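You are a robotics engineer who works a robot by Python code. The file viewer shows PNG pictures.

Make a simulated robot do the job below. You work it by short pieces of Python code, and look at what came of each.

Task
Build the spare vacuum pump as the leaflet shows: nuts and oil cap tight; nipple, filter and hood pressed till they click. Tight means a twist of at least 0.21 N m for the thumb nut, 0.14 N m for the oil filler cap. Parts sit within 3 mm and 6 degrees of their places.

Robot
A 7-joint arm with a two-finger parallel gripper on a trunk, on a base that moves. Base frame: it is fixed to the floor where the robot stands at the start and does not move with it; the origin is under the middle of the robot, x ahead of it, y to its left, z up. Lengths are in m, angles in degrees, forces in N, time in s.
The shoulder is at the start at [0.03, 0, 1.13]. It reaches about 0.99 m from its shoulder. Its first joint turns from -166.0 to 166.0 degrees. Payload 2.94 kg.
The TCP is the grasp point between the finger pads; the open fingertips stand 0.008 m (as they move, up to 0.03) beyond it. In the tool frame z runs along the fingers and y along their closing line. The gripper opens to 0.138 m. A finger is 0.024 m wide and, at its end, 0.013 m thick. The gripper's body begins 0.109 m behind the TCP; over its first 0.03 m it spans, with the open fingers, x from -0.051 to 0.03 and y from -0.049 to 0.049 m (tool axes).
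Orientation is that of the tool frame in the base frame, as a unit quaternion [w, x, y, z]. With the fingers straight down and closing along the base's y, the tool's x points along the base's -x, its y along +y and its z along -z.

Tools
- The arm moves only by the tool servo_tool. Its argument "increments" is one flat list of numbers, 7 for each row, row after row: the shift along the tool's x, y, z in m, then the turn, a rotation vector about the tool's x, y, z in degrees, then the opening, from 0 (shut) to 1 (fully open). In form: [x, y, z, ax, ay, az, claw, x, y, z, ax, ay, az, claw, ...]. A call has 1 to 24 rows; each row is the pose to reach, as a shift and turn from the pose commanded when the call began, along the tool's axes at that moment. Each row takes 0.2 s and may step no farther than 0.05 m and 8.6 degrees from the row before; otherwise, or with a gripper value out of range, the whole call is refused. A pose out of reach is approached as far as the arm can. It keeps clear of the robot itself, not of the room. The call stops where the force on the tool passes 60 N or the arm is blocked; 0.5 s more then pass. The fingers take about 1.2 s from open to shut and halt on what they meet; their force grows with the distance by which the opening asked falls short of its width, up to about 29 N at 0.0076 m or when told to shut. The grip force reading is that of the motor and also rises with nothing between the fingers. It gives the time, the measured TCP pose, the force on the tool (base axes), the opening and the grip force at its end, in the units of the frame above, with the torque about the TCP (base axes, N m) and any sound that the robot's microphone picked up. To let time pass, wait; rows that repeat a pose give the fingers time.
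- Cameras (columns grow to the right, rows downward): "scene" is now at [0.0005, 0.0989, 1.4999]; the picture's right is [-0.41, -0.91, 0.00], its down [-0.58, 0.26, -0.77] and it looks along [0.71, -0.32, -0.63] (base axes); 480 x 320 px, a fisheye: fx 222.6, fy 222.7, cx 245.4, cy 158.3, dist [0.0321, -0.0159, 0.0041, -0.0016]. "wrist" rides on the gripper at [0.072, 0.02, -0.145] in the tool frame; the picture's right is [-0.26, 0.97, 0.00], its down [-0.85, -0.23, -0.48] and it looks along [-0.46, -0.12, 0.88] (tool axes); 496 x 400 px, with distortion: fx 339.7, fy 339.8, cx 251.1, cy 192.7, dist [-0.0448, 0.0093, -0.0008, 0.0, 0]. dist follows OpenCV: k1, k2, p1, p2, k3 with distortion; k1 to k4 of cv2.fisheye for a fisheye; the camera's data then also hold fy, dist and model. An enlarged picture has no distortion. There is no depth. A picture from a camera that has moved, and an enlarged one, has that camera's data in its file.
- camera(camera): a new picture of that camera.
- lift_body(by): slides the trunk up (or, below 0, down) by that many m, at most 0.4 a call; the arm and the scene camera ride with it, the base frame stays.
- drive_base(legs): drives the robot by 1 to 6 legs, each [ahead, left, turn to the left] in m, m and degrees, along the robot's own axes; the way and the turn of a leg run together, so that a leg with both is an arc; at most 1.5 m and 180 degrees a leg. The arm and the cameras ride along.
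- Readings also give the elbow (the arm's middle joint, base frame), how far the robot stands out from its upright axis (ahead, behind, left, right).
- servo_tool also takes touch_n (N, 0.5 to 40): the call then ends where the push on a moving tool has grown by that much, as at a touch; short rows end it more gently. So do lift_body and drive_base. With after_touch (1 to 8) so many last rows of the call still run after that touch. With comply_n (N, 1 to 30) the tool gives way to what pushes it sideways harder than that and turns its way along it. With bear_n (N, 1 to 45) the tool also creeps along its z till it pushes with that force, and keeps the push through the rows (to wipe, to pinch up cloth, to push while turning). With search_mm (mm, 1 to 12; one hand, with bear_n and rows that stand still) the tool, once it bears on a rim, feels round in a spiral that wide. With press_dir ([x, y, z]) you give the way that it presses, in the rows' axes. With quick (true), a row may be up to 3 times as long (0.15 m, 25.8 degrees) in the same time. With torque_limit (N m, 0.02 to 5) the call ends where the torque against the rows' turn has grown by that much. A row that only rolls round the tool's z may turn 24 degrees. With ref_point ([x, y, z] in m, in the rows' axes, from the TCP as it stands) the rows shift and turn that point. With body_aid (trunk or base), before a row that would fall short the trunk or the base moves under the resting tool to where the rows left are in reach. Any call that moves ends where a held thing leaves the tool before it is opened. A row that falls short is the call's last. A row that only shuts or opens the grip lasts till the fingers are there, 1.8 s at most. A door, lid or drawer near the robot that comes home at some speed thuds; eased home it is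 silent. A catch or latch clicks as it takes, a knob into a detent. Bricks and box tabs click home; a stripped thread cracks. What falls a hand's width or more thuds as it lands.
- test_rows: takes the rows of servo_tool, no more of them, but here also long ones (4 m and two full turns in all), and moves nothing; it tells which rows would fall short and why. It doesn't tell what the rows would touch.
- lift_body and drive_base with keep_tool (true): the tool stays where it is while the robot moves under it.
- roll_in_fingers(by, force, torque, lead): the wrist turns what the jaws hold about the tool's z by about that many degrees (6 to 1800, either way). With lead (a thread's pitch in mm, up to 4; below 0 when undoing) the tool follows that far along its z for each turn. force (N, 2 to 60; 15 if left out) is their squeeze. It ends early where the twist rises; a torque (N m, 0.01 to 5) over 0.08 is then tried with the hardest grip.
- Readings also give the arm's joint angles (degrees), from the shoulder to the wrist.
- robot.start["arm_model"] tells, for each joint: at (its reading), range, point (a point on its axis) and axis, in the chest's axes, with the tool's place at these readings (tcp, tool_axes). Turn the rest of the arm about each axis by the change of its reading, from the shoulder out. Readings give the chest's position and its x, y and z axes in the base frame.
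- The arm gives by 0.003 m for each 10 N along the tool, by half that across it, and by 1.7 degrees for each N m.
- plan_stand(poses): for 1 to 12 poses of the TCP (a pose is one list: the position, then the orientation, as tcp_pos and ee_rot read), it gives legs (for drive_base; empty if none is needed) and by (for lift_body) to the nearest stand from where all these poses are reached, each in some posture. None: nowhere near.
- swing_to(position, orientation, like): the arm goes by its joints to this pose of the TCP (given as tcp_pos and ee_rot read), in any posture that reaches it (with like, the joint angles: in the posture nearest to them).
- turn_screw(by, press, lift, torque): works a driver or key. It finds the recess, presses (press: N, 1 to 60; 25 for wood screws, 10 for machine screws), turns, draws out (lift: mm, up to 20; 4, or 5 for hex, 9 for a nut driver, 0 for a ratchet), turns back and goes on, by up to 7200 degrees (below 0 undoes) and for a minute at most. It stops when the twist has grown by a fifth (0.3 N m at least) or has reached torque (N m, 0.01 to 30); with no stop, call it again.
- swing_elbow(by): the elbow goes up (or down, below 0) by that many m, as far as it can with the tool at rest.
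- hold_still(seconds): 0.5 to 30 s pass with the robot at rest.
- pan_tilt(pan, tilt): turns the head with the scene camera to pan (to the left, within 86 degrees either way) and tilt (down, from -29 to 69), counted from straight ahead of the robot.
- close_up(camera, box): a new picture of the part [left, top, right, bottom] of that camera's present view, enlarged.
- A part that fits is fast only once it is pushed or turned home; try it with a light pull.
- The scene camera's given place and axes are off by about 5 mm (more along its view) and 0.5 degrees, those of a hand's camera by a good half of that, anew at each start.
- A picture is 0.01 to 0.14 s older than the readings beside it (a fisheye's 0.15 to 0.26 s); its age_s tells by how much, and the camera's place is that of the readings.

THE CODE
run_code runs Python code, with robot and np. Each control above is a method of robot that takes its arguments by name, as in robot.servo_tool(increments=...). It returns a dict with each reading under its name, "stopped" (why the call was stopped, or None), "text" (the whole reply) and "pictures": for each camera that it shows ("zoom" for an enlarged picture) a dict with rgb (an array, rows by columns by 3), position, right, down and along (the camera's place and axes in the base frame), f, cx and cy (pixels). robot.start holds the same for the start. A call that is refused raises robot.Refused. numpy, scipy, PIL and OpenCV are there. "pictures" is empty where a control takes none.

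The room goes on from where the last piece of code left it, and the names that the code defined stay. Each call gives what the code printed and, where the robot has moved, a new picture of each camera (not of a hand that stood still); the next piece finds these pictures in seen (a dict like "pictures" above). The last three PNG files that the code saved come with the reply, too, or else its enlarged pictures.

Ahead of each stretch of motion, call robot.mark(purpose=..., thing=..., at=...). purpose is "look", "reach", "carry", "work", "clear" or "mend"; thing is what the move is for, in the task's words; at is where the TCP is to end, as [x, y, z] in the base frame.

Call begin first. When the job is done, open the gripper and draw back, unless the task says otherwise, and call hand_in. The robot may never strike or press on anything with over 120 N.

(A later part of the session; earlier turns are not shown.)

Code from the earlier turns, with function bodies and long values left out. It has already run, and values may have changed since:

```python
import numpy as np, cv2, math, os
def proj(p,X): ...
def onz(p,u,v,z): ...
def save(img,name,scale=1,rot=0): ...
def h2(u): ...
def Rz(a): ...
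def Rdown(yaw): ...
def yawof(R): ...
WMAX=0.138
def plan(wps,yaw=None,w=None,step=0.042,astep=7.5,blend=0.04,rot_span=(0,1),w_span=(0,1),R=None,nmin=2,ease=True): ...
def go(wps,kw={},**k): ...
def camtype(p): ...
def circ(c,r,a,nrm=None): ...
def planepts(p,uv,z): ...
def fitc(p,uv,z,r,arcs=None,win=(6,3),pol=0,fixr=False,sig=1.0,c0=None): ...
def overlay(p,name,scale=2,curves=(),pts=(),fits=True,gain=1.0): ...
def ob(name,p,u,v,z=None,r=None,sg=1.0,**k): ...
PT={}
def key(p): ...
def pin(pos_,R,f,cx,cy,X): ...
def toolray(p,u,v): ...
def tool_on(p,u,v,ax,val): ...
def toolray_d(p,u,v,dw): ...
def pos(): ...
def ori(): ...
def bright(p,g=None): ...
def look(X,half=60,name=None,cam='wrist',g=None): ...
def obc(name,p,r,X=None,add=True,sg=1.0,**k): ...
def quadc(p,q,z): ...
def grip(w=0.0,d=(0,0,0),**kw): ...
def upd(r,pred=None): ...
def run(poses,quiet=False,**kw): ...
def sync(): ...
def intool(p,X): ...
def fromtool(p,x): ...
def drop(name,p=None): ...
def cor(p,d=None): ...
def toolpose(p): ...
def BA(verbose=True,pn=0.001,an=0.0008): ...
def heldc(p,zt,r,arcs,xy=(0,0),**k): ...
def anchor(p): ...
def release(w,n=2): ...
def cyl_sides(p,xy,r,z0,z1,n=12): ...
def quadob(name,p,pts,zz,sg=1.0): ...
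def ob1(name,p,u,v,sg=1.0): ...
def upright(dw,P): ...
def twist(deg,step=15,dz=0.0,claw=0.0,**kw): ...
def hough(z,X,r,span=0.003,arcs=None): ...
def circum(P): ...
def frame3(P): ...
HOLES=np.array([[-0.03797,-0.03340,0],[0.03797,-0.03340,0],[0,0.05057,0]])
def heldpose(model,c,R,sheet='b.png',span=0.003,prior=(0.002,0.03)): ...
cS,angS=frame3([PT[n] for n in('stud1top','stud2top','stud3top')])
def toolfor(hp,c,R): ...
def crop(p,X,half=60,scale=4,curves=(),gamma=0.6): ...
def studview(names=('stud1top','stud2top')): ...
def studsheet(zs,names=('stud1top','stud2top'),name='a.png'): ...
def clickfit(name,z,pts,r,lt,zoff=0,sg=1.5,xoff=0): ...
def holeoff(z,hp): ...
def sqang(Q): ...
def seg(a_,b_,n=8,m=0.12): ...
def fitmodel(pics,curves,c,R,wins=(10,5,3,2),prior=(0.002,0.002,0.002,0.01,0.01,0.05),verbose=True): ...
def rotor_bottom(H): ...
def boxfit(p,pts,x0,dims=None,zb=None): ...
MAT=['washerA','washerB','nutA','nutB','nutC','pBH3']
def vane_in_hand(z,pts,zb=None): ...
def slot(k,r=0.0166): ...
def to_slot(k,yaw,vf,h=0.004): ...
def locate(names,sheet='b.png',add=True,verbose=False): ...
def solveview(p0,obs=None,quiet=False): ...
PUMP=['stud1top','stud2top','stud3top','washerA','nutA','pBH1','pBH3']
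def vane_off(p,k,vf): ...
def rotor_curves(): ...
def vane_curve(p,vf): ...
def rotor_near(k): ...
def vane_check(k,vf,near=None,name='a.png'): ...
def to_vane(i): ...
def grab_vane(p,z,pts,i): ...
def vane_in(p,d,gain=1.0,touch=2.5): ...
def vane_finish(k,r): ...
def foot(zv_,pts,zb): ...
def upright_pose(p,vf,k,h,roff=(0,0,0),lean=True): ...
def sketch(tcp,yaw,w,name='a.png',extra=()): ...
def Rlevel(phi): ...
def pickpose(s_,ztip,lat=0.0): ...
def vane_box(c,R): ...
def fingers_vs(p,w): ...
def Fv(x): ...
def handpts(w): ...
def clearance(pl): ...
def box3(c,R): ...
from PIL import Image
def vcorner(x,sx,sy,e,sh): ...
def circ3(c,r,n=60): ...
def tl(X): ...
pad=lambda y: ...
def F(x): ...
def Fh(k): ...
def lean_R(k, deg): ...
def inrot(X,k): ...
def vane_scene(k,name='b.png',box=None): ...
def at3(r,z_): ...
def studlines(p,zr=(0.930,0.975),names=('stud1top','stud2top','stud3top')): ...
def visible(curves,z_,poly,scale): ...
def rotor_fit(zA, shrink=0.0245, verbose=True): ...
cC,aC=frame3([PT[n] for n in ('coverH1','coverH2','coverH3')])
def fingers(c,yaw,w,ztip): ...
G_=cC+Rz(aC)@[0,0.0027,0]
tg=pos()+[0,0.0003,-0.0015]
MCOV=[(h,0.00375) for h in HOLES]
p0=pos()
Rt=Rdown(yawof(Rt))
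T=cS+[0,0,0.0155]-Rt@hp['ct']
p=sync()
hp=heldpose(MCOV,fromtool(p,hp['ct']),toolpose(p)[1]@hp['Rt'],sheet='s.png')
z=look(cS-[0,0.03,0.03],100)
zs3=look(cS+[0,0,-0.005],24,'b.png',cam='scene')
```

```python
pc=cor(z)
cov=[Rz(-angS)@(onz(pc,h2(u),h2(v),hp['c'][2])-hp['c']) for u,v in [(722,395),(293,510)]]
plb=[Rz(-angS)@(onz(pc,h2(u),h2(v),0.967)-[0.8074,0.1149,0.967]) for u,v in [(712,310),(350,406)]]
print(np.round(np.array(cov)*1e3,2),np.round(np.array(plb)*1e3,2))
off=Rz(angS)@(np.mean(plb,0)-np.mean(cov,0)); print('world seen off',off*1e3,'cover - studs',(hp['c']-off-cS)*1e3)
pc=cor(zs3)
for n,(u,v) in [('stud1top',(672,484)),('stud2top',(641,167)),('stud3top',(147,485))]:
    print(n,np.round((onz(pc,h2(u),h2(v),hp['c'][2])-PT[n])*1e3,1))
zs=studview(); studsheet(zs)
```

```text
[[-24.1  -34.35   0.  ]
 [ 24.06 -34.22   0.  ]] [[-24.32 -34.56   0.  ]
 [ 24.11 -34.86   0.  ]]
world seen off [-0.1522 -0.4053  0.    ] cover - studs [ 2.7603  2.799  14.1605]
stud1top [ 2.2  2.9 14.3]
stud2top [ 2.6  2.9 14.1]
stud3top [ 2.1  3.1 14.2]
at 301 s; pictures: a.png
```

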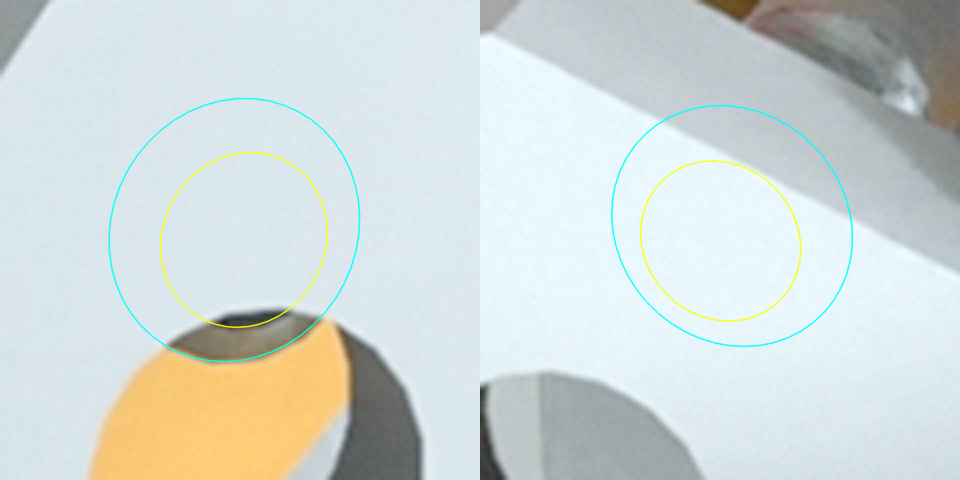

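```python
anchor(p); b=pos()+[-0.0032,-0.0023,0]; p0=pos()
zend=0.967+0.010+0.0355-0.002
zz=[b[2]-0.0008,b[2]-0.0022,b[2]-0.0045,b[2]-0.008]+list(np.arange(b[2]-0.013,zend+0.007,-0.005))+[zend+0.005,zend+0.0025,zend,zend-0.002]
r=run([((p0+b)/2,ori(),0)]+[([b[0],b[1],q],ori(),0) for q in zz],touch_n=5)
p=locate(['stud1top','stud2top','stud3top'],sheet=None); c=holeoff(p,hp); print(c)
zs3=look(cS+[0,0,-0.03],24,'b.png',cam='scene')
```

```text
t 303.1 stop: stopped in row 9: the force on the tool changed by as much as was asked; the commanded pose now lies on the row's line, as far along as the tool got | pos [0.8076, 0.1163, 1.0254] yaw 80.8 tilt [ 0.32 -0.03] | F [3.0, 1.6, -2.5] M [0.0, -0.09, -0.04] | w 0.024 g 28.3 | q [-8.3, 21.1, 28.8, 103.7, -12.0, 57.8, -49.1] el [0.5339, -0.0426, 1.4554]
   >> joints allow a turn about the tool's z of: [240.0, -160.0]
   >> stopped in row 9: the force on the tool changed by as much as was asked; the commanded pose now lies on the row's line, as far along as the tool got
  marks ['stud1top', 'stud2top', 'stud3top']
view: tool [0.8069 0.1156 1.0261] yaw 80.83 tilt [0.38 0.04] corr mm [ 0.1  -0.52  0.36] sd [0.15 0.16 0.14] res [0.1 0.4 0.6]
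holes - studs mm [array([-0.76, -0.89, -3.18]), array([-0.94, -0.69, -3.2 ]), array([-0.92, -0.81, -3.48])]
[0.8067 0.1134 0.9906]
at 303 s; pictures: scene, wrist, s.png, b.png
```

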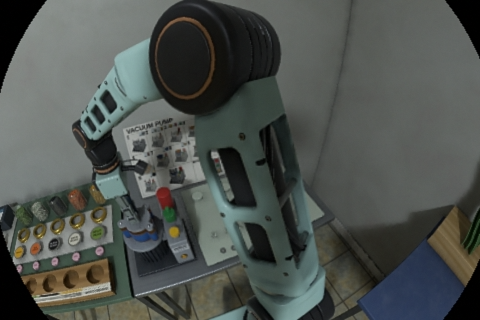

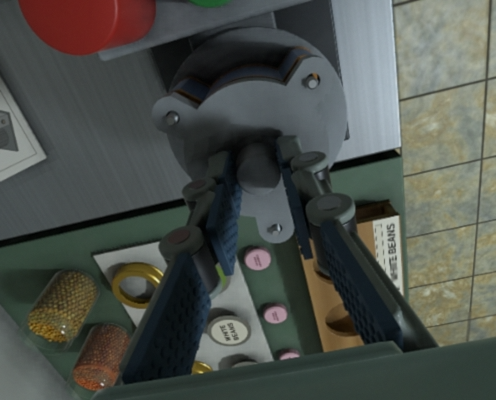

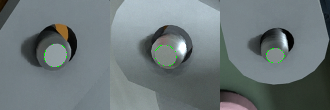

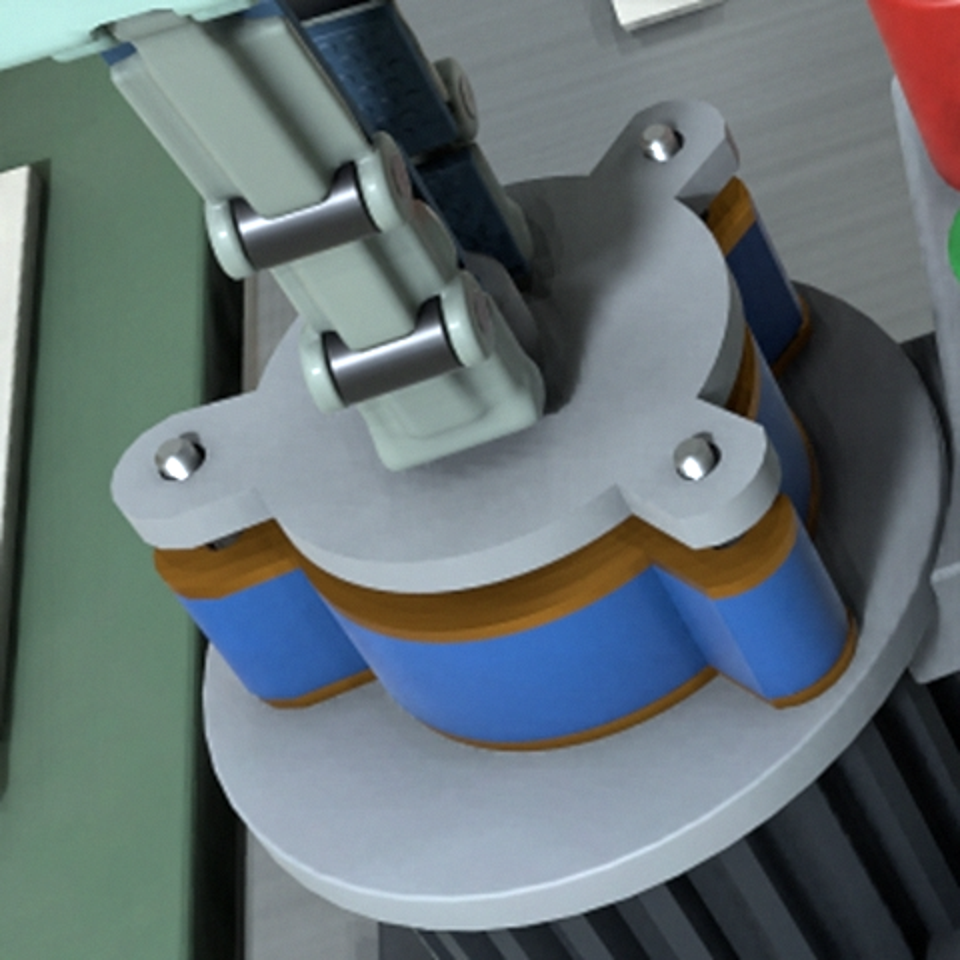

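```python
anchor(p); b=pos()+[0.0011,0.0010,0]
zz=[b[2]-0.002,b[2]-0.006,b[2]-0.0095,b[2]-0.012,b[2]-0.014,b[2]-0.016,b[2]-0.018]
r=run([([b[0],b[1],q],ori(),0) for q in zz],touch_n=6)
p=locate(['stud1top','stud2top','stud3top'],sheet=None); c=holeoff(p,hp); print(c)
zs3=look(cS+[0,0,-0.03],24,'b.png',cam='scene')
```

```text
t 304.2 stop: stopped in row 3: the force on the tool changed by as much as was asked; the commanded pose now lies on the row's line, as far along as the tool got | pos [0.8076, 0.1163, 1.0252] yaw 80.8 tilt [ 0.32 -0.03] | F [0.5, -0.7, -0.1] M [0.0, -0.09, -0.02] | w 0.024 g 28.8 | q [-8.4, 21.2, 28.8, 103.6, -12.1, 58.0, -48.9] el [0.531, -0.0445, 1.4539]
   >> joints allow a turn about the tool's z of: [240.0, -160.0]
   >> stopped in row 3: the force on the tool changed by as much as was asked; the commanded pose now lies on the row's line, as far along as the tool got
  marks ['stud1top', 'stud2top', 'stud3top']
view: tool [0.8069 0.1156 1.0258] yaw 80.83 tilt [ 0.32 -0.06] corr mm [ 0.11 -0.53  0.36] sd [0.15 0.15 0.14] res [0.2 0.3 0.3]
holes - studs mm [array([-0.74, -0.91, -3.35]), array([-0.92, -0.72, -3.41]), array([-0.89, -0.83, -3.82])]
[0.8067 0.1134 0.9903]
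at 304 s; pictures: scene, wrist, s.png, b.png
```

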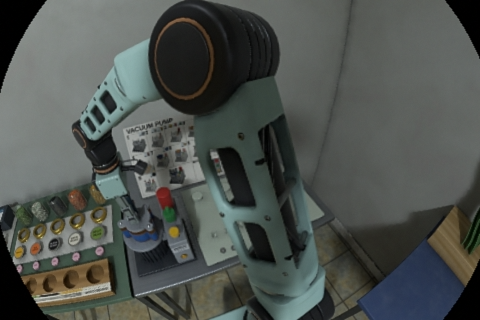

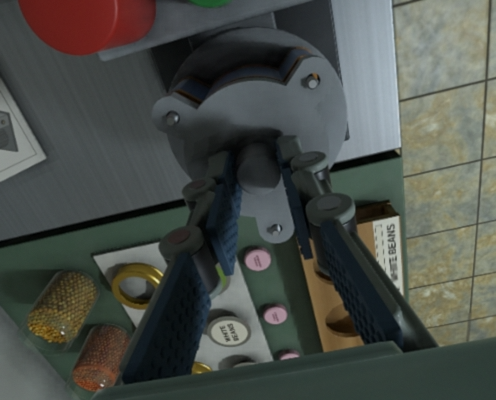

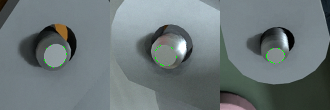

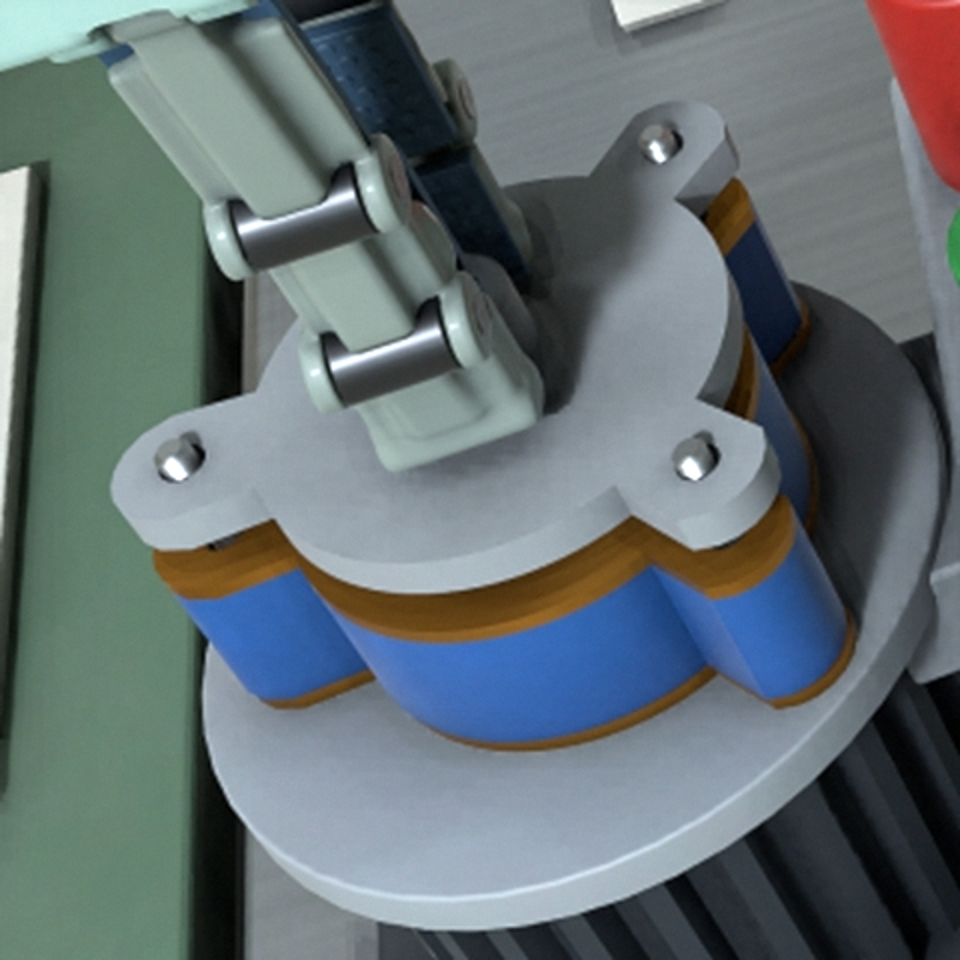

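```python
anchor(p); b=pos()+[0.0009,0.0009,0.001]
r=run([(pos()+[0.0004,0.0004,0.001],ori(),0),(b,ori(),0)])
p=locate(['stud1top','stud2top','stud3top'],sheet='b.png'); c=holeoff(p,hp); print(c)
```

```text
t 304.7 stop: None | pos [0.8064, 0.1171, 1.0255] yaw 80.9 tilt [ 0.07 -0.09] | F [-0.4, 0.3, -2.3] M [0.01, 0.01, -0.03] | w 0.024 g 29.4 | q [-8.6, 21.5, 28.8, 103.2, -12.1, 58.3, -48.9] el [0.5351, -0.0418, 1.4547]
   >> joints allow a turn about the tool's z of: [240.0, -160.0]
  marks ['stud1top', 'stud2top', 'stud3top']
view: tool [0.8071 0.1168 1.026 ] yaw 80.86 tilt [ 0.23 -0.03] corr mm [ 0.37 -0.53  0.81] sd [0.15 0.16 0.14] res [0.4 0.4 0.7]
holes - studs mm [array([-0.63,  0.28, -3.1 ]), array([-0.8 ,  0.52, -3.29]), array([-0.83,  0.39, -3.62])]
[0.8068 0.1146 0.9905]
at 305 s; pictures: scene, wrist, b.png
```

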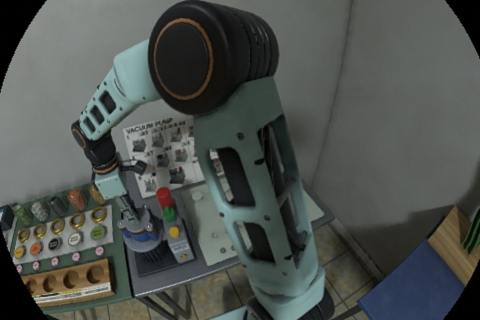

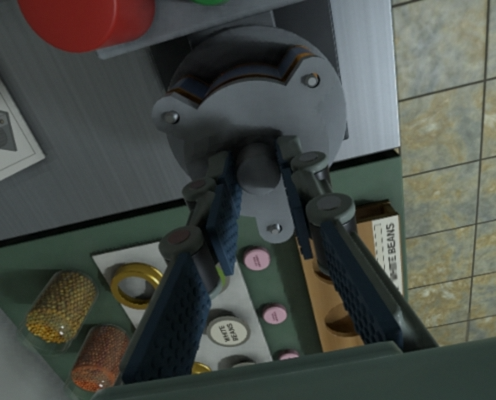

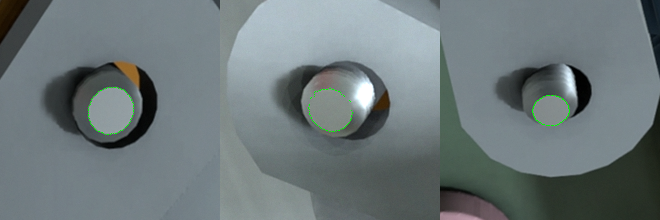

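```python
anchor(p); b=pos()+[0.0008,-0.0001,0]
zz=[b[2]-0.0003,b[2]-0.002,b[2]-0.006,b[2]-0.0095,b[2]-0.012,b[2]-0.014,b[2]-0.016,b[2]-0.018]
r=run([([b[0],b[1],q],ori(),0) for q in zz],touch_n=6)
p=locate(['stud1top','stud2top','stud3top'],sheet=None); c=holeoff(p,hp); print(c)
zs3=look(cS+[0,0,-0.03],24,'b.png',cam='scene')
```

```text
t 306.0 stop: stopped in row 4: the force on the tool changed by as much as was asked; the commanded pose now lies on the row's line, as far along as the tool got | pos [0.8078, 0.1172, 1.0254] yaw 80.8 tilt [ 0.32 -0.03] | F [-0.2, 0.2, 0.2] M [0.02, -0.03, -0.01] | w 0.024 g 28.4 | q [-8.6, 21.6, 28.7, 103.0, -12.2, 58.2, -48.8] el [0.536, -0.0415, 1.4518]
   >> joints allow a turn about the tool's z of: [240.0, -160.0]
   >> stopped in row 4: the force on the tool changed by as much as was asked; the commanded pose now lies on the row's line, as far along as the tool got
  marks ['stud1top', 'stud2top', 'stud3top']
view: tool [0.8087 0.1169 1.0258] yaw 80.83 tilt [ 0.32 -0.06] corr mm [-1.01  0.09  0.99] sd [0.15 0.15 0.14] res [0.4 0.3 0.7]
holes - studs mm [array([ 0.99,  0.4 , -3.4 ]), array([ 0.82,  0.6 , -3.47]), array([ 0.84,  0.48, -3.88])]
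[0.8084 0.1147 0.9902]
at 306 s; pictures: scene, wrist, s.png, b.png
```

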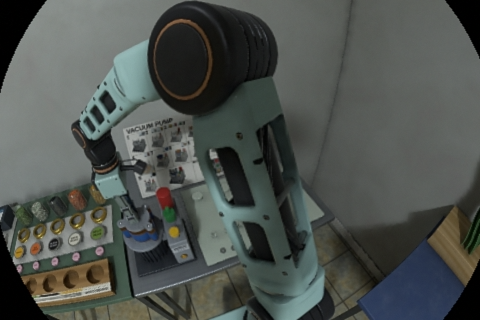

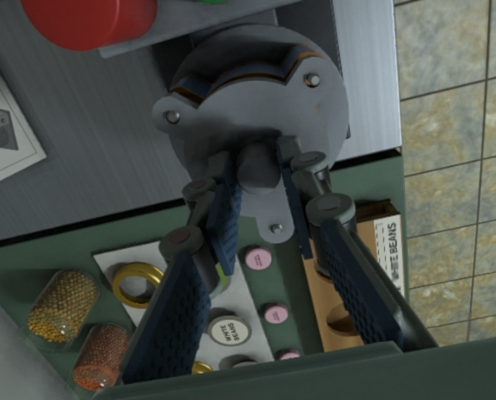

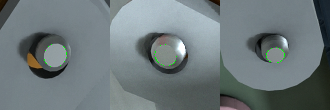

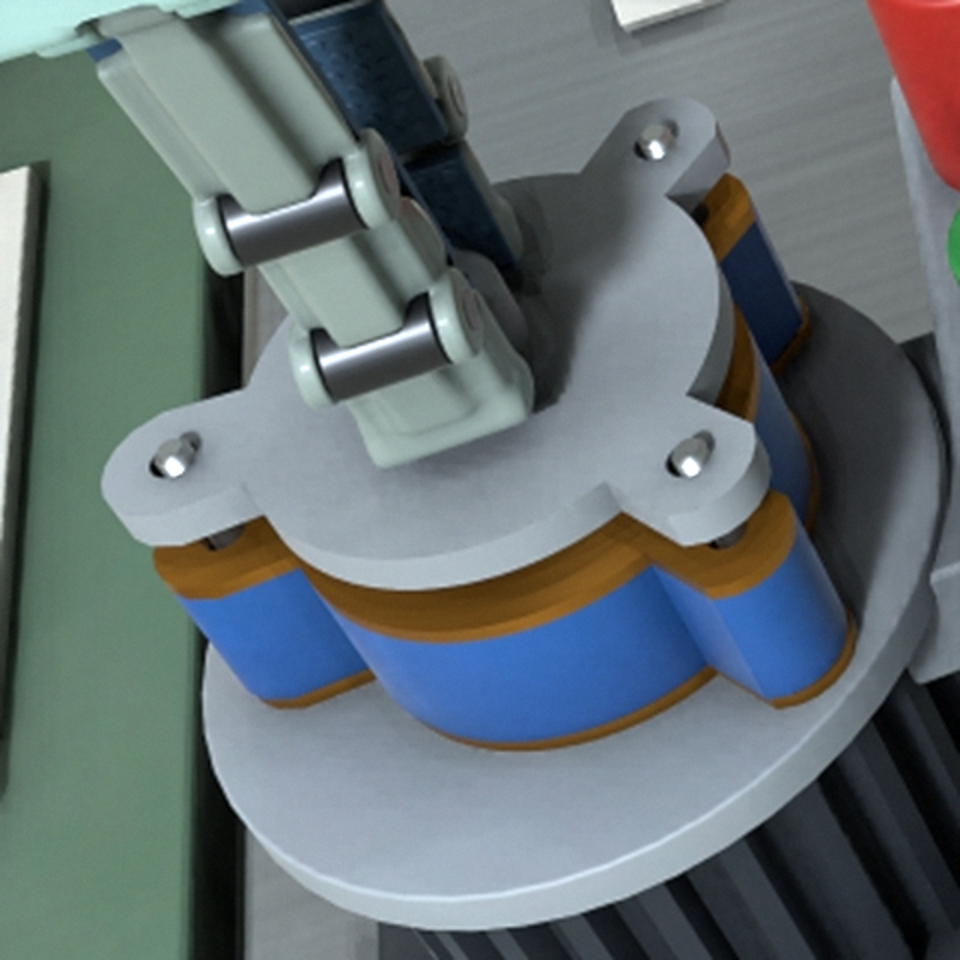

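```python
anchor(p); b=pos(); dd=np.array([-0.00088,-0.0005,0])
r=run([(b+dd*f,ori(),0) for f in (0.4,0.8,1.1,1.3,1.3,1.3,1.3,1.3,1.3)],bear_n=4)
p=locate(['stud1top','stud2top','stud3top'],sheet=None); c=holeoff(p,hp); print(c)
zs3=look(cS+[0,0,-0.03],24,'b.png',cam='scene')
```

```text
t 308.3 stop: None | pos [0.8067, 0.1172, 1.0195] yaw 80.8 tilt [ 0.24 -0.1 ] | F [-0.1, -0.2, -2.8] M [0.0, -0.01, 0.01] | w 0.024 g 28.6 | q [-8.8, 22.0, 28.6, 103.9, -12.5, 57.1, -48.5] el [0.5375, -0.0431, 1.4528]
   >> mean force: [0.14, 0.23, -2.22]
   >> joints allow a turn about the tool's z of: [240.0, -160.0]
  marks ['stud1top', 'stud3top']
view: tool [0.8075 0.1164 1.018 ] yaw 80.87 tilt [ 0.16 -0.05] corr mm [-1.56 -1.61  1.04] sd [0.15 0.17 0.19] res [0.1 0.2]
holes - studs mm [array([ -0.24,  -0.15, -11.11]), array([ -0.4 ,   0.1 , -11.39]), array([ -0.44,  -0.03, -11.72])]
[0.8072 0.1142 0.9824]
at 308 s; pictures: scene, wrist, s.png, b.png
```

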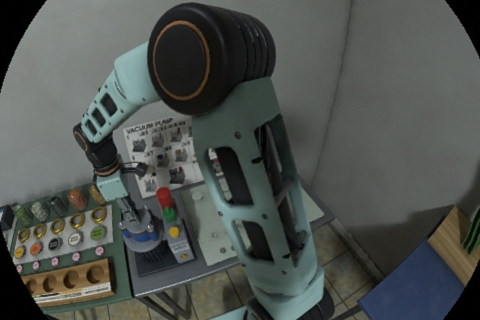

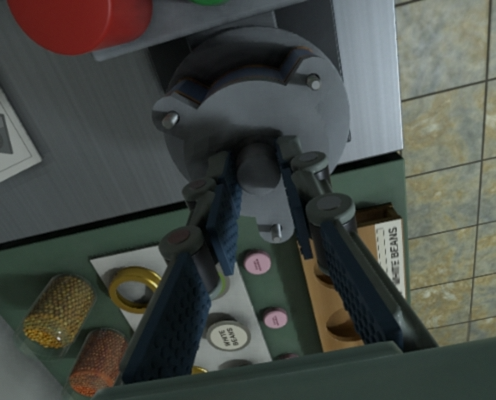

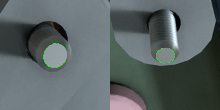

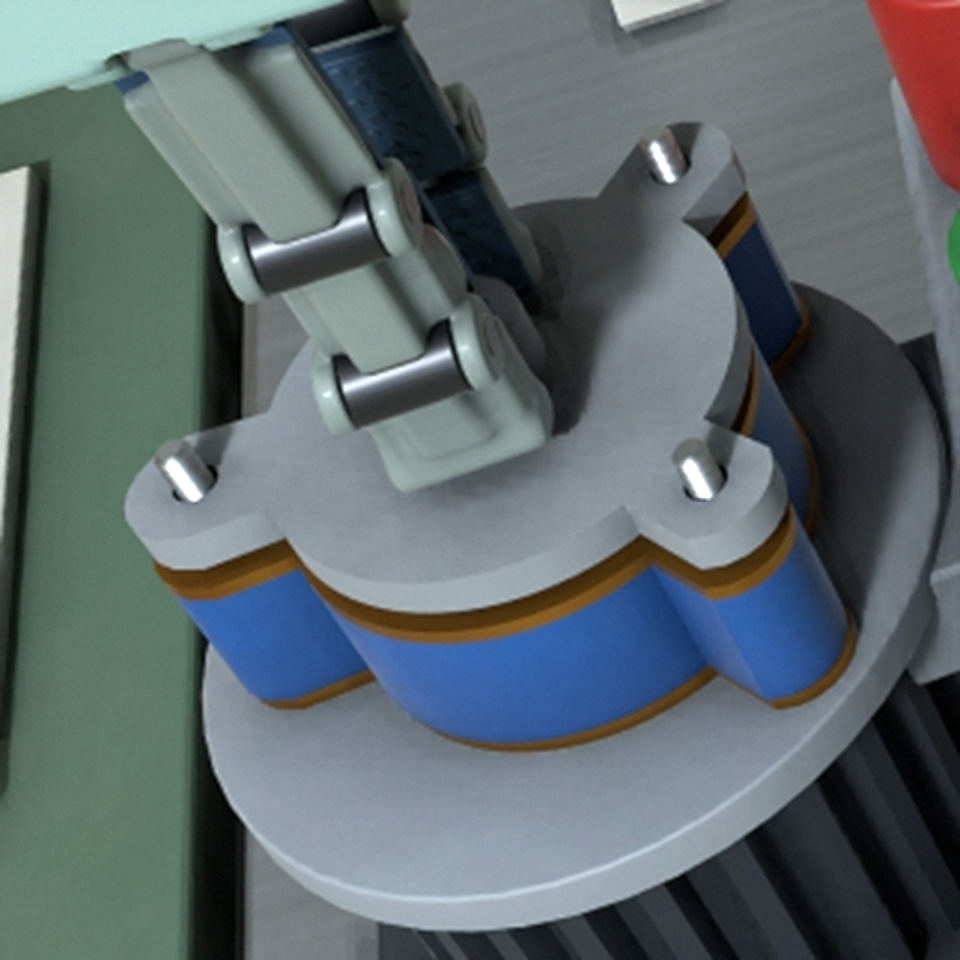

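```python
anchor(p); b=pos()
r=run([(b-[0,0,q],ori(),0) for q in (0.0025,0.0045,0.006,0.0075,0.009)],touch_n=6)
p=locate(['stud1top','stud2top','stud3top'],sheet=None); c=holeoff(p,hp); print(c)
zs3=look(cS+[0,0,-0.03],24,'b.png',cam='scene')
```

```text
t 309.9 stop: stopped in row 5: the force on the tool changed by as much as was asked; the commanded pose now lies on the row's line, as far along as the tool got | pos [0.8082, 0.1163, 1.0131] yaw 80.8 tilt [ 0.24 -0.1 ] | F [-0.4, -0.6, -0.1] M [0.03, -0.02, -0.06] | w 0.024 g 28.9 | q [-8.9, 22.5, 28.4, 104.1, -12.8, 56.4, -48.4] el [0.5394, -0.0418, 1.4525]
   >> joints allow a turn about the tool's z of: [240.0, -160.0]
   >> stopped in row 5: the force on the tool changed by as much as was asked; the commanded pose now lies on the row's line, as far along as the tool got
  marks ['stud1top', 'stud3top', 'stud2top']
view: tool [0.808  0.1163 1.0131] yaw 80.87 tilt [ 0.28 -0.09] corr mm [-1.    0.27 -0.41] sd [0.15 0.14 0.12] res [0.8 0.3 0.9]
holes - studs mm [array([  0.35,  -0.28, -15.99]), array([  0.18,  -0.04, -16.1 ]), array([  0.14,  -0.17, -16.56])]
[0.8078 0.114  0.9776]
at 310 s; pictures: scene, wrist, s.png, b.png
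```

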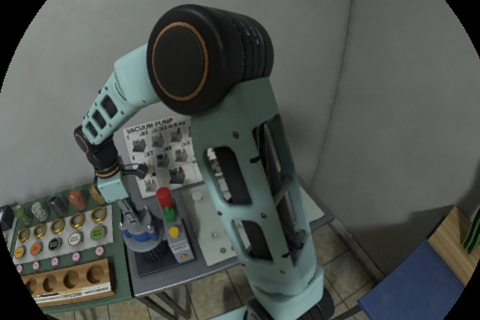

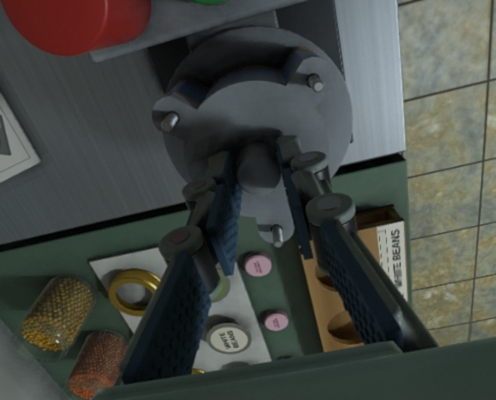

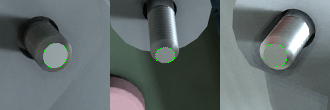

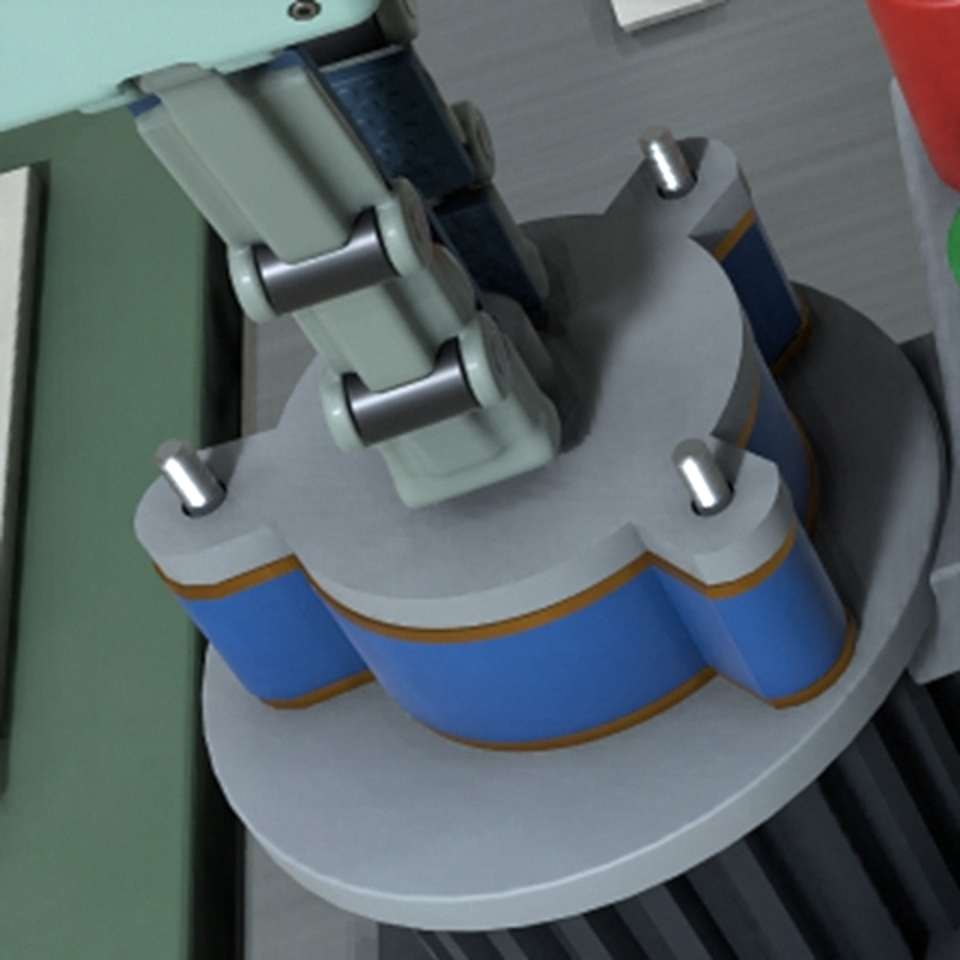

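```python
ZCOV=0.9775
anchor(p); robot.mark(purpose='clear',thing='cover',at=list(pos()+[0,0,0.05]))
r=grip(0.034)
def to_part(n,thing,ztcp,w,yaw=81,zup=1.06,marks=None,pre=[]):
    X=PT[n]; p0=pos(); G=np.array([X[0],X[1],ztcp])
    robot.mark(purpose='reach',thing=thing,at=list(G))
    mid=np.array([p0[0]+(X[0]-p0[0])*min(0.75,0.16/np.linalg.norm((X-p0)[:2])),max(X[1]+0.01,-0.085),zup-0.005])
    r=run(pre+plan([[p0[0],p0[1],zup],mid,[X[0],X[1],0.93],G],yaw=yaw,w=w,w_span=(0.2,0.7),rot_span=(0.15,0.8),blend=[0.02,0.045,0.03]))
    p=locate(marks or MAT,sheet='b.png'); print('part in tool',np.round(intool(p,X)*1e3,2)); z=look(X,50,'a.png'); return p,z
p,z=to_part('washerA','washer',0.842,0.032,marks=['washerA','washerB','nutA','nutB','nutC'])
```

```text
t 310.4 stop: None | pos [0.8081, 0.1163, 1.0131] yaw 80.8 tilt [ 0.24 -0.1 ] | F [-0.5, -0.6, -0.1] M [-0.01, 0.01, -0.01] | w 0.0341 g 0.0 | q [-8.9, 22.5, 28.4, 104.1, -12.8, 56.4, -48.4] el [0.5394, -0.0418, 1.4525]
   >> mean force: [0.18, -0.24, 0.09]
   >> joints allow a turn about the tool's z of: [240.0, -160.0]
t 313.5 stop: None | pos [0.6754, -0.093, 0.8421] yaw 80.9 tilt [-0.41 -0.05] | F [0.6, -0.2, -1.0] M [0.04, -0.04, 0.03] | w 0.0328 g 0.0 | q [6.6, 24.7, 10.6, 140.3, -16.2, 16.3, -72.4] el [0.5488, -0.1029, 1.4414]
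   >> joints allow a turn about the tool's z of: [330.0, -150.0]
  marks ['washerA', 'washerB']
view: tool [ 0.6763 -0.0933  0.8426] yaw 81.01 tilt [-0.26 -0.01] corr mm [ 0.13 -1.07  0.26] sd [0.15 0.18 0.39] res [0.3 0.3]
part in tool [-1.75 -1.31 31.85]
at 313 s; pictures: scene, wrist, b.png, a.png
```

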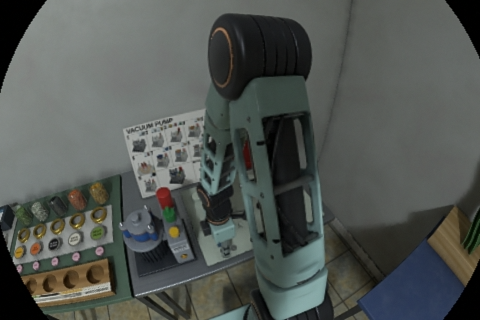

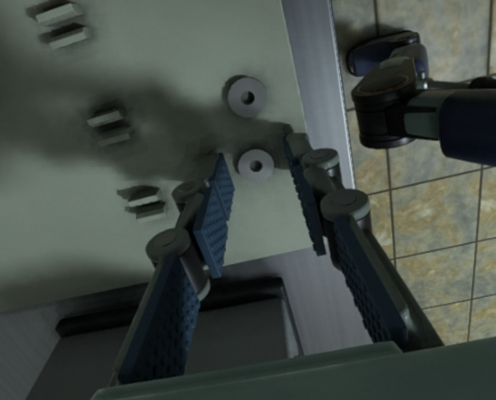

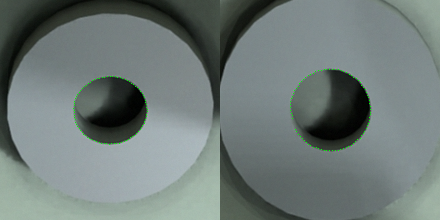

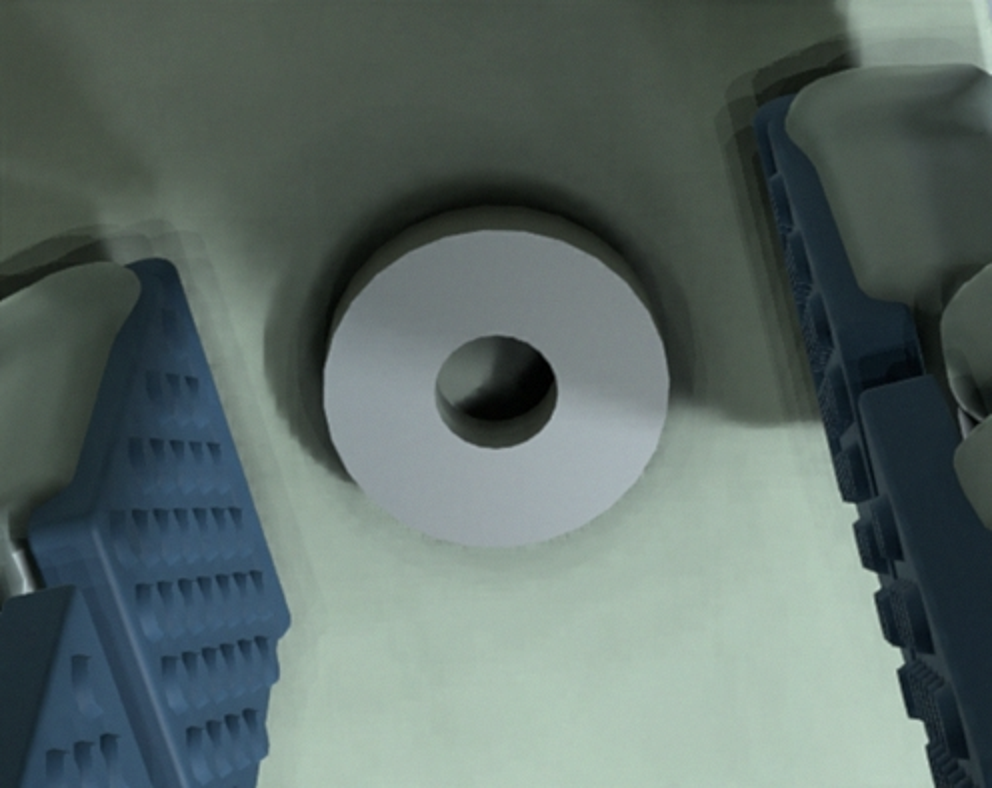

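```python
def grab_washer(p,n,w=0.026):
    X=PT[n]; anchor(p); R=Rdown(81); z0=pos()[2]
    zz=[q for q in (0.8405,0.8388,0.8376,0.8366,0.8356) if q<z0-0.0005]
    r=run([([X[0],X[1],q],R,w/WMAX) for q in zz],touch_n=2)
    r=run([(pos()+[0,0,0.0003 if r['stopped'] else 0],ori(),0)])
    p=locate([m for m in MAT+['washerC','ringH1'] if m!=n and m in ONMAT],sheet=None) if True else sync()
    z=look(X,50); f,x=heldc(z,toolpose(p)[0][2]-0.8108,0.00355,None); f2,x2=heldc(z,toolpose(p)[0][2]-0.8108,0.010,[(angS+50,angS+130),(angS+230,angS+310)])
    overlay(z,'a.png',gain=1.3); return p,z,x
ONMAT=['washerA','washerB','washerC','nutA','nutB','nutC']
p,z,xw=grab_washer(p,'washerA')
```

```text
t 315.1 stop: stopped in row 5: the force on the tool changed by as much as was asked; the commanded pose now lies on the row's line, as far along as the tool got | pos [0.6769, -0.0909, 0.8383] yaw 80.8 tilt [-0.25 -0.06] | F [0.5, -0.9, 0.1] M [0.01, 0.02, -0.01] | w 0.0261 g 0.0 | q [5.6, 25.6, 9.9, 140.1, -16.6, 15.4, -71.7] el [0.5593, -0.1022, 1.4371]
   >> joints allow a turn about the tool's z of: [330.0, -150.0]
   >> stopped in row 5: the force on the tool changed by as much as was asked; the commanded pose now lies on the row's line, as far along as the tool got
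t 315.6 stop: None | pos [0.6769, -0.0909, 0.8383] yaw 80.8 tilt [-0.25 -0.06] | F [-0.2, -0.1, -0.4] M [0.02, -0.01, 0.02] | w 0.0187 g 29.2 | q [5.6, 25.6, 9.9, 140.1, -16.6, 15.4, -71.7] el [0.5593, -0.1022, 1.4371]
   >> joints allow a turn about the tool's z of: [330.0, -150.0]
  marks ['washerB']
view: tool [ 0.6775 -0.0913  0.8375] yaw 80.90 tilt [-0.24 -0.01] corr mm [-0.05 -0.44 -0.13] sd [0.15 0.32 0.97] res [0.]
held: tool xyz mm [ 0.99  0.1  26.66] d 7.04 res 0.08 inl 1.00
held: tool xyz mm [ 0.4   0.09 26.66] d 20.90 res 0.22 inl 0.97
at 316 s; pictures: scene, wrist, s.png, a.png
```

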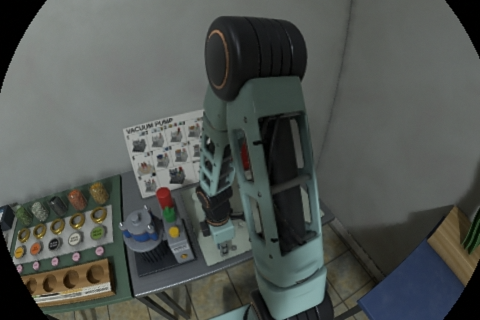

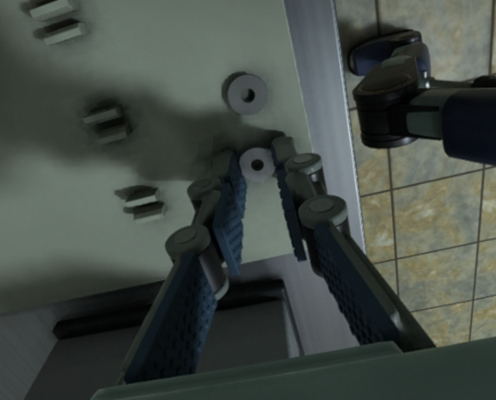

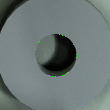

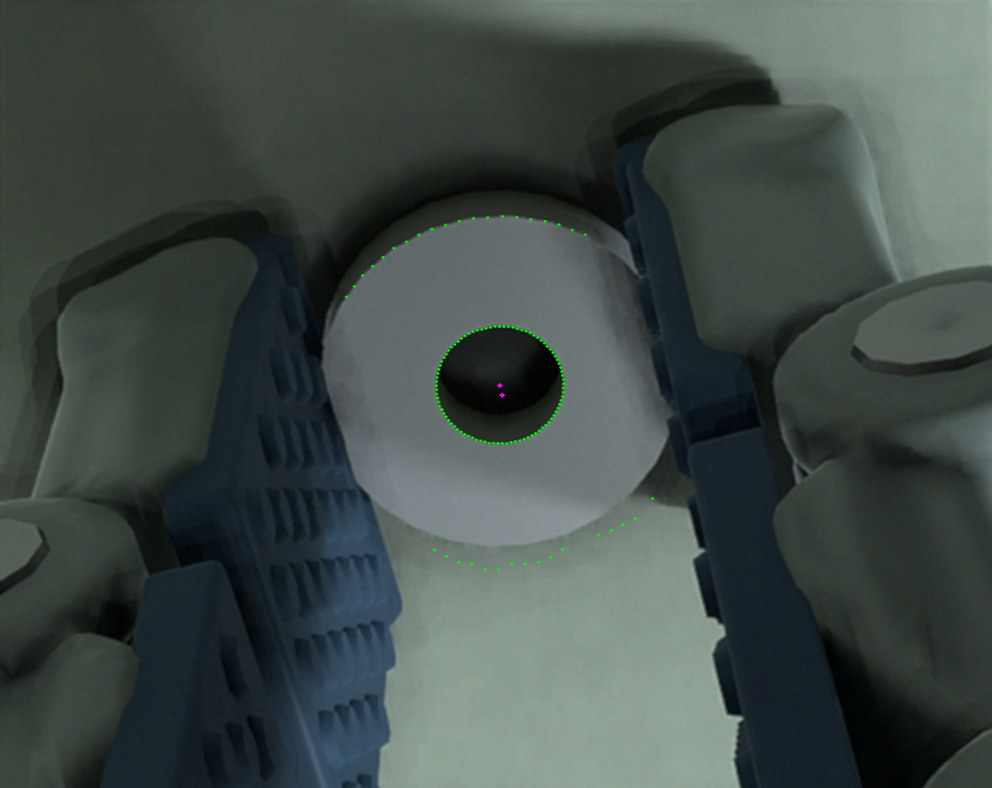

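```python
STUDS=['stud1top','stud2top','stud3top']
def to_stud(n,x,thick,thing,zfinal,yaw=81,gap=0.0035,zup=1.056):
    Rt=Rdown(yaw); T=PT[n]+[0,0,gap+thick]-Rt@x; p0=pos()
    robot.mark(purpose='carry',thing=thing,at=[T[0],T[1],zfinal])
    ym=max(p0[1]+0.03,-0.12); f=(ym-p0[1])/(T[1]-p0[1])
    r=go([[p0[0],p0[1],0.96],[p0[0]+(T[0]-p0[0])*f,ym,zup],[T[0],T[1],zup],T],R=Rt,blend=[0.05,0.04,0.015],rot_span=(0.12,0.85))
    return r
def see_stud(n,x,rh,name='a.png',half=42):
    p=locate([s for s in STUDS if s!=n],sheet=None)
    z=look(fromtool(p,x),half); f,x2=heldc(z,x[2],rh,None,xy=x[:2])
    print('hole - stud mm',np.round((f['c']-PT[n])*1e3,2))
    z['_fits']=[]; im,lt=crop(z,PT[n],curves=[circ(PT[n],0.00198,np.linspace(0,360,50)),circ(PT[n]-[0,0,0.0015],0.003,np.linspace(0,360,50))])
    save(np.hstack([im,np.array(Image.fromarray(bright(z,None)).resize((595,480)))]),name); return p,z,f,x2,lt
ONMAT.remove('washerA'); MAT.remove('washerA'); PUMP[:]=STUDS
anchor(p)
r=to_stud('stud1top',xw,0.004,'washer',1.008)
p,z,f,xw,lt=see_stud('stud1top',xw,0.00355)
```

```text
t 318.5 stop: None | pos [0.7628, 0.0894, 1.0303] yaw 81.4 tilt [0.09 0.07] | F [-0.6, 0.5, -0.1] M [0.01, -0.02, 0.01] | w 0.0187 g 28.8 | q [-2.3, 13.7, 32.1, 113.0, -8.8, 55.5, -52.9] el [0.4905, -0.0538, 1.4749]
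   >> joints allow a turn about the tool's z of: [230.0, -170.0]
  marks ['stud2top', 'stud3top']
view: tool [0.7635 0.0894 1.03  ] yaw 81.39 tilt [0.23 0.09] corr mm [ 0.14 -0.56  1.12] sd [0.2  0.19 0.26] res [0.4 0.6]
held: tool xyz mm [ 0.97  0.13 26.66] d 7.08 res 0.06 inl 1.00
hole - stud mm [-1.13  0.95  9.57]
at 318 s; pictures: scene, wrist, s.png, a.png
```

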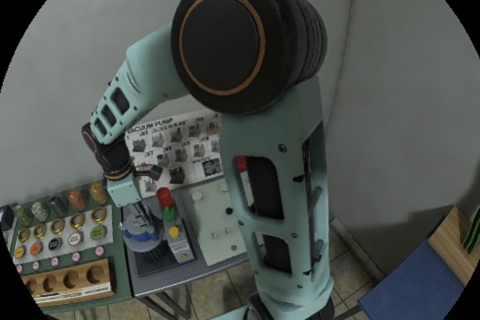

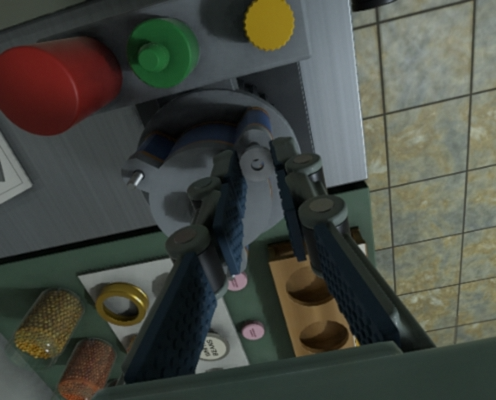

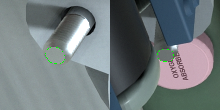

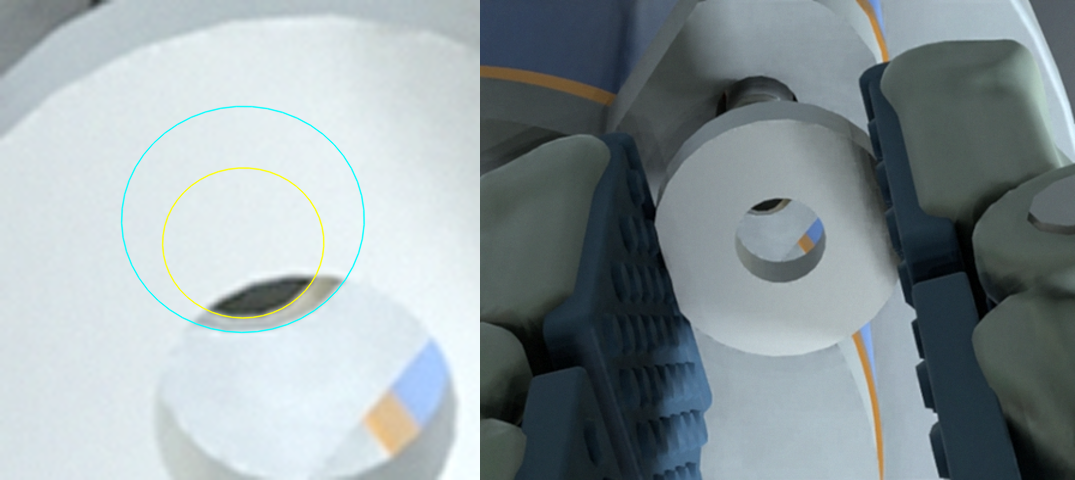

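```python
def lower(p,dxy,zend,touch=2.5,claw=0,R=None):
    anchor(p); b=pos()+[dxy[0],dxy[1],0]
    zz=[b[2]-0.001,b[2]-0.003,b[2]-0.006]+list(np.arange(b[2]-0.0100,zend+0.004,-0.0045))+[zend+0.0025,zend+0.001,zend-0.0005,zend-0.002]
    zz=[q for i,q in enumerate(zz) if i==0 or q<min(zz[:i])-0.0004]
    return run([([b[0],b[1],q],ori() if R is None else R,claw) for q in zz],touch_n=touch)
def check_on(n,x,rh,name='a.png'):
    p=locate(STUDS,sheet=None); z=look(fromtool(p,x),42)
    c=fromtool(p,x); print('hole - stud mm',np.round((c-PT[n])*1e3,2),'top z %.4f'%c[2])
    a_=np.linspace(0,360,50); overlay(z,name,gain=1.3,curves=[circ(c,rh,a_),circ(PT[n],0.00198,a_)])
    zs=look(PT[n]-[0,0,0.012],18,None,cam='scene'); u,v=proj(cor(zs),PT[n]-[0,0,0.012])[0]
    Image.fromarray(bright(zs,None)).crop((int(u)-90,int(v)-90,int(u)+90,int(v)+90)).resize((720,720),Image.BICUBIC).save('b.png')
    return p,z,c
r=lower(p,(0.0007,-0.0007),ZCOV+0.004+xw[2])
p,z,c=check_on('stud1top',xw,0.00355)
```

```text
t 320.6 stop: stopped in row 8: the force on the tool changed by as much as was asked; the commanded pose now lies on the row's line, as far along as the tool got | pos [0.765, 0.0882, 1.0082] yaw 81.4 tilt [0.09 0.07] | F [0.2, 0.5, -0.1] M [0.01, 0.01, 0.02] | w 0.0187 g 28.8 | q [-2.9, 15.9, 31.5, 114.4, -10.4, 52.4, -51.7] el [0.5015, -0.0536, 1.4675]
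   >> joints allow a turn about the tool's z of: [240.0, -170.0]
   >> stopped in row 8: the force on the tool changed by as much as was asked; the commanded pose now lies on the row's line, as far along as the tool got
  marks ['stud1top', 'stud2top', 'stud3top']
view: tool [0.7651 0.0881 1.0089] yaw 81.41 tilt [0.1  0.13] corr mm [ 0.49 -0.41  0.23] sd [0.15 0.15 0.17] res [0.5 0.5 0.7]
hole - stud mm [  0.39  -0.35 -11.49] top z 0.9823
at 321 s; pictures: scene, wrist, s.png, a.png, b.png
```

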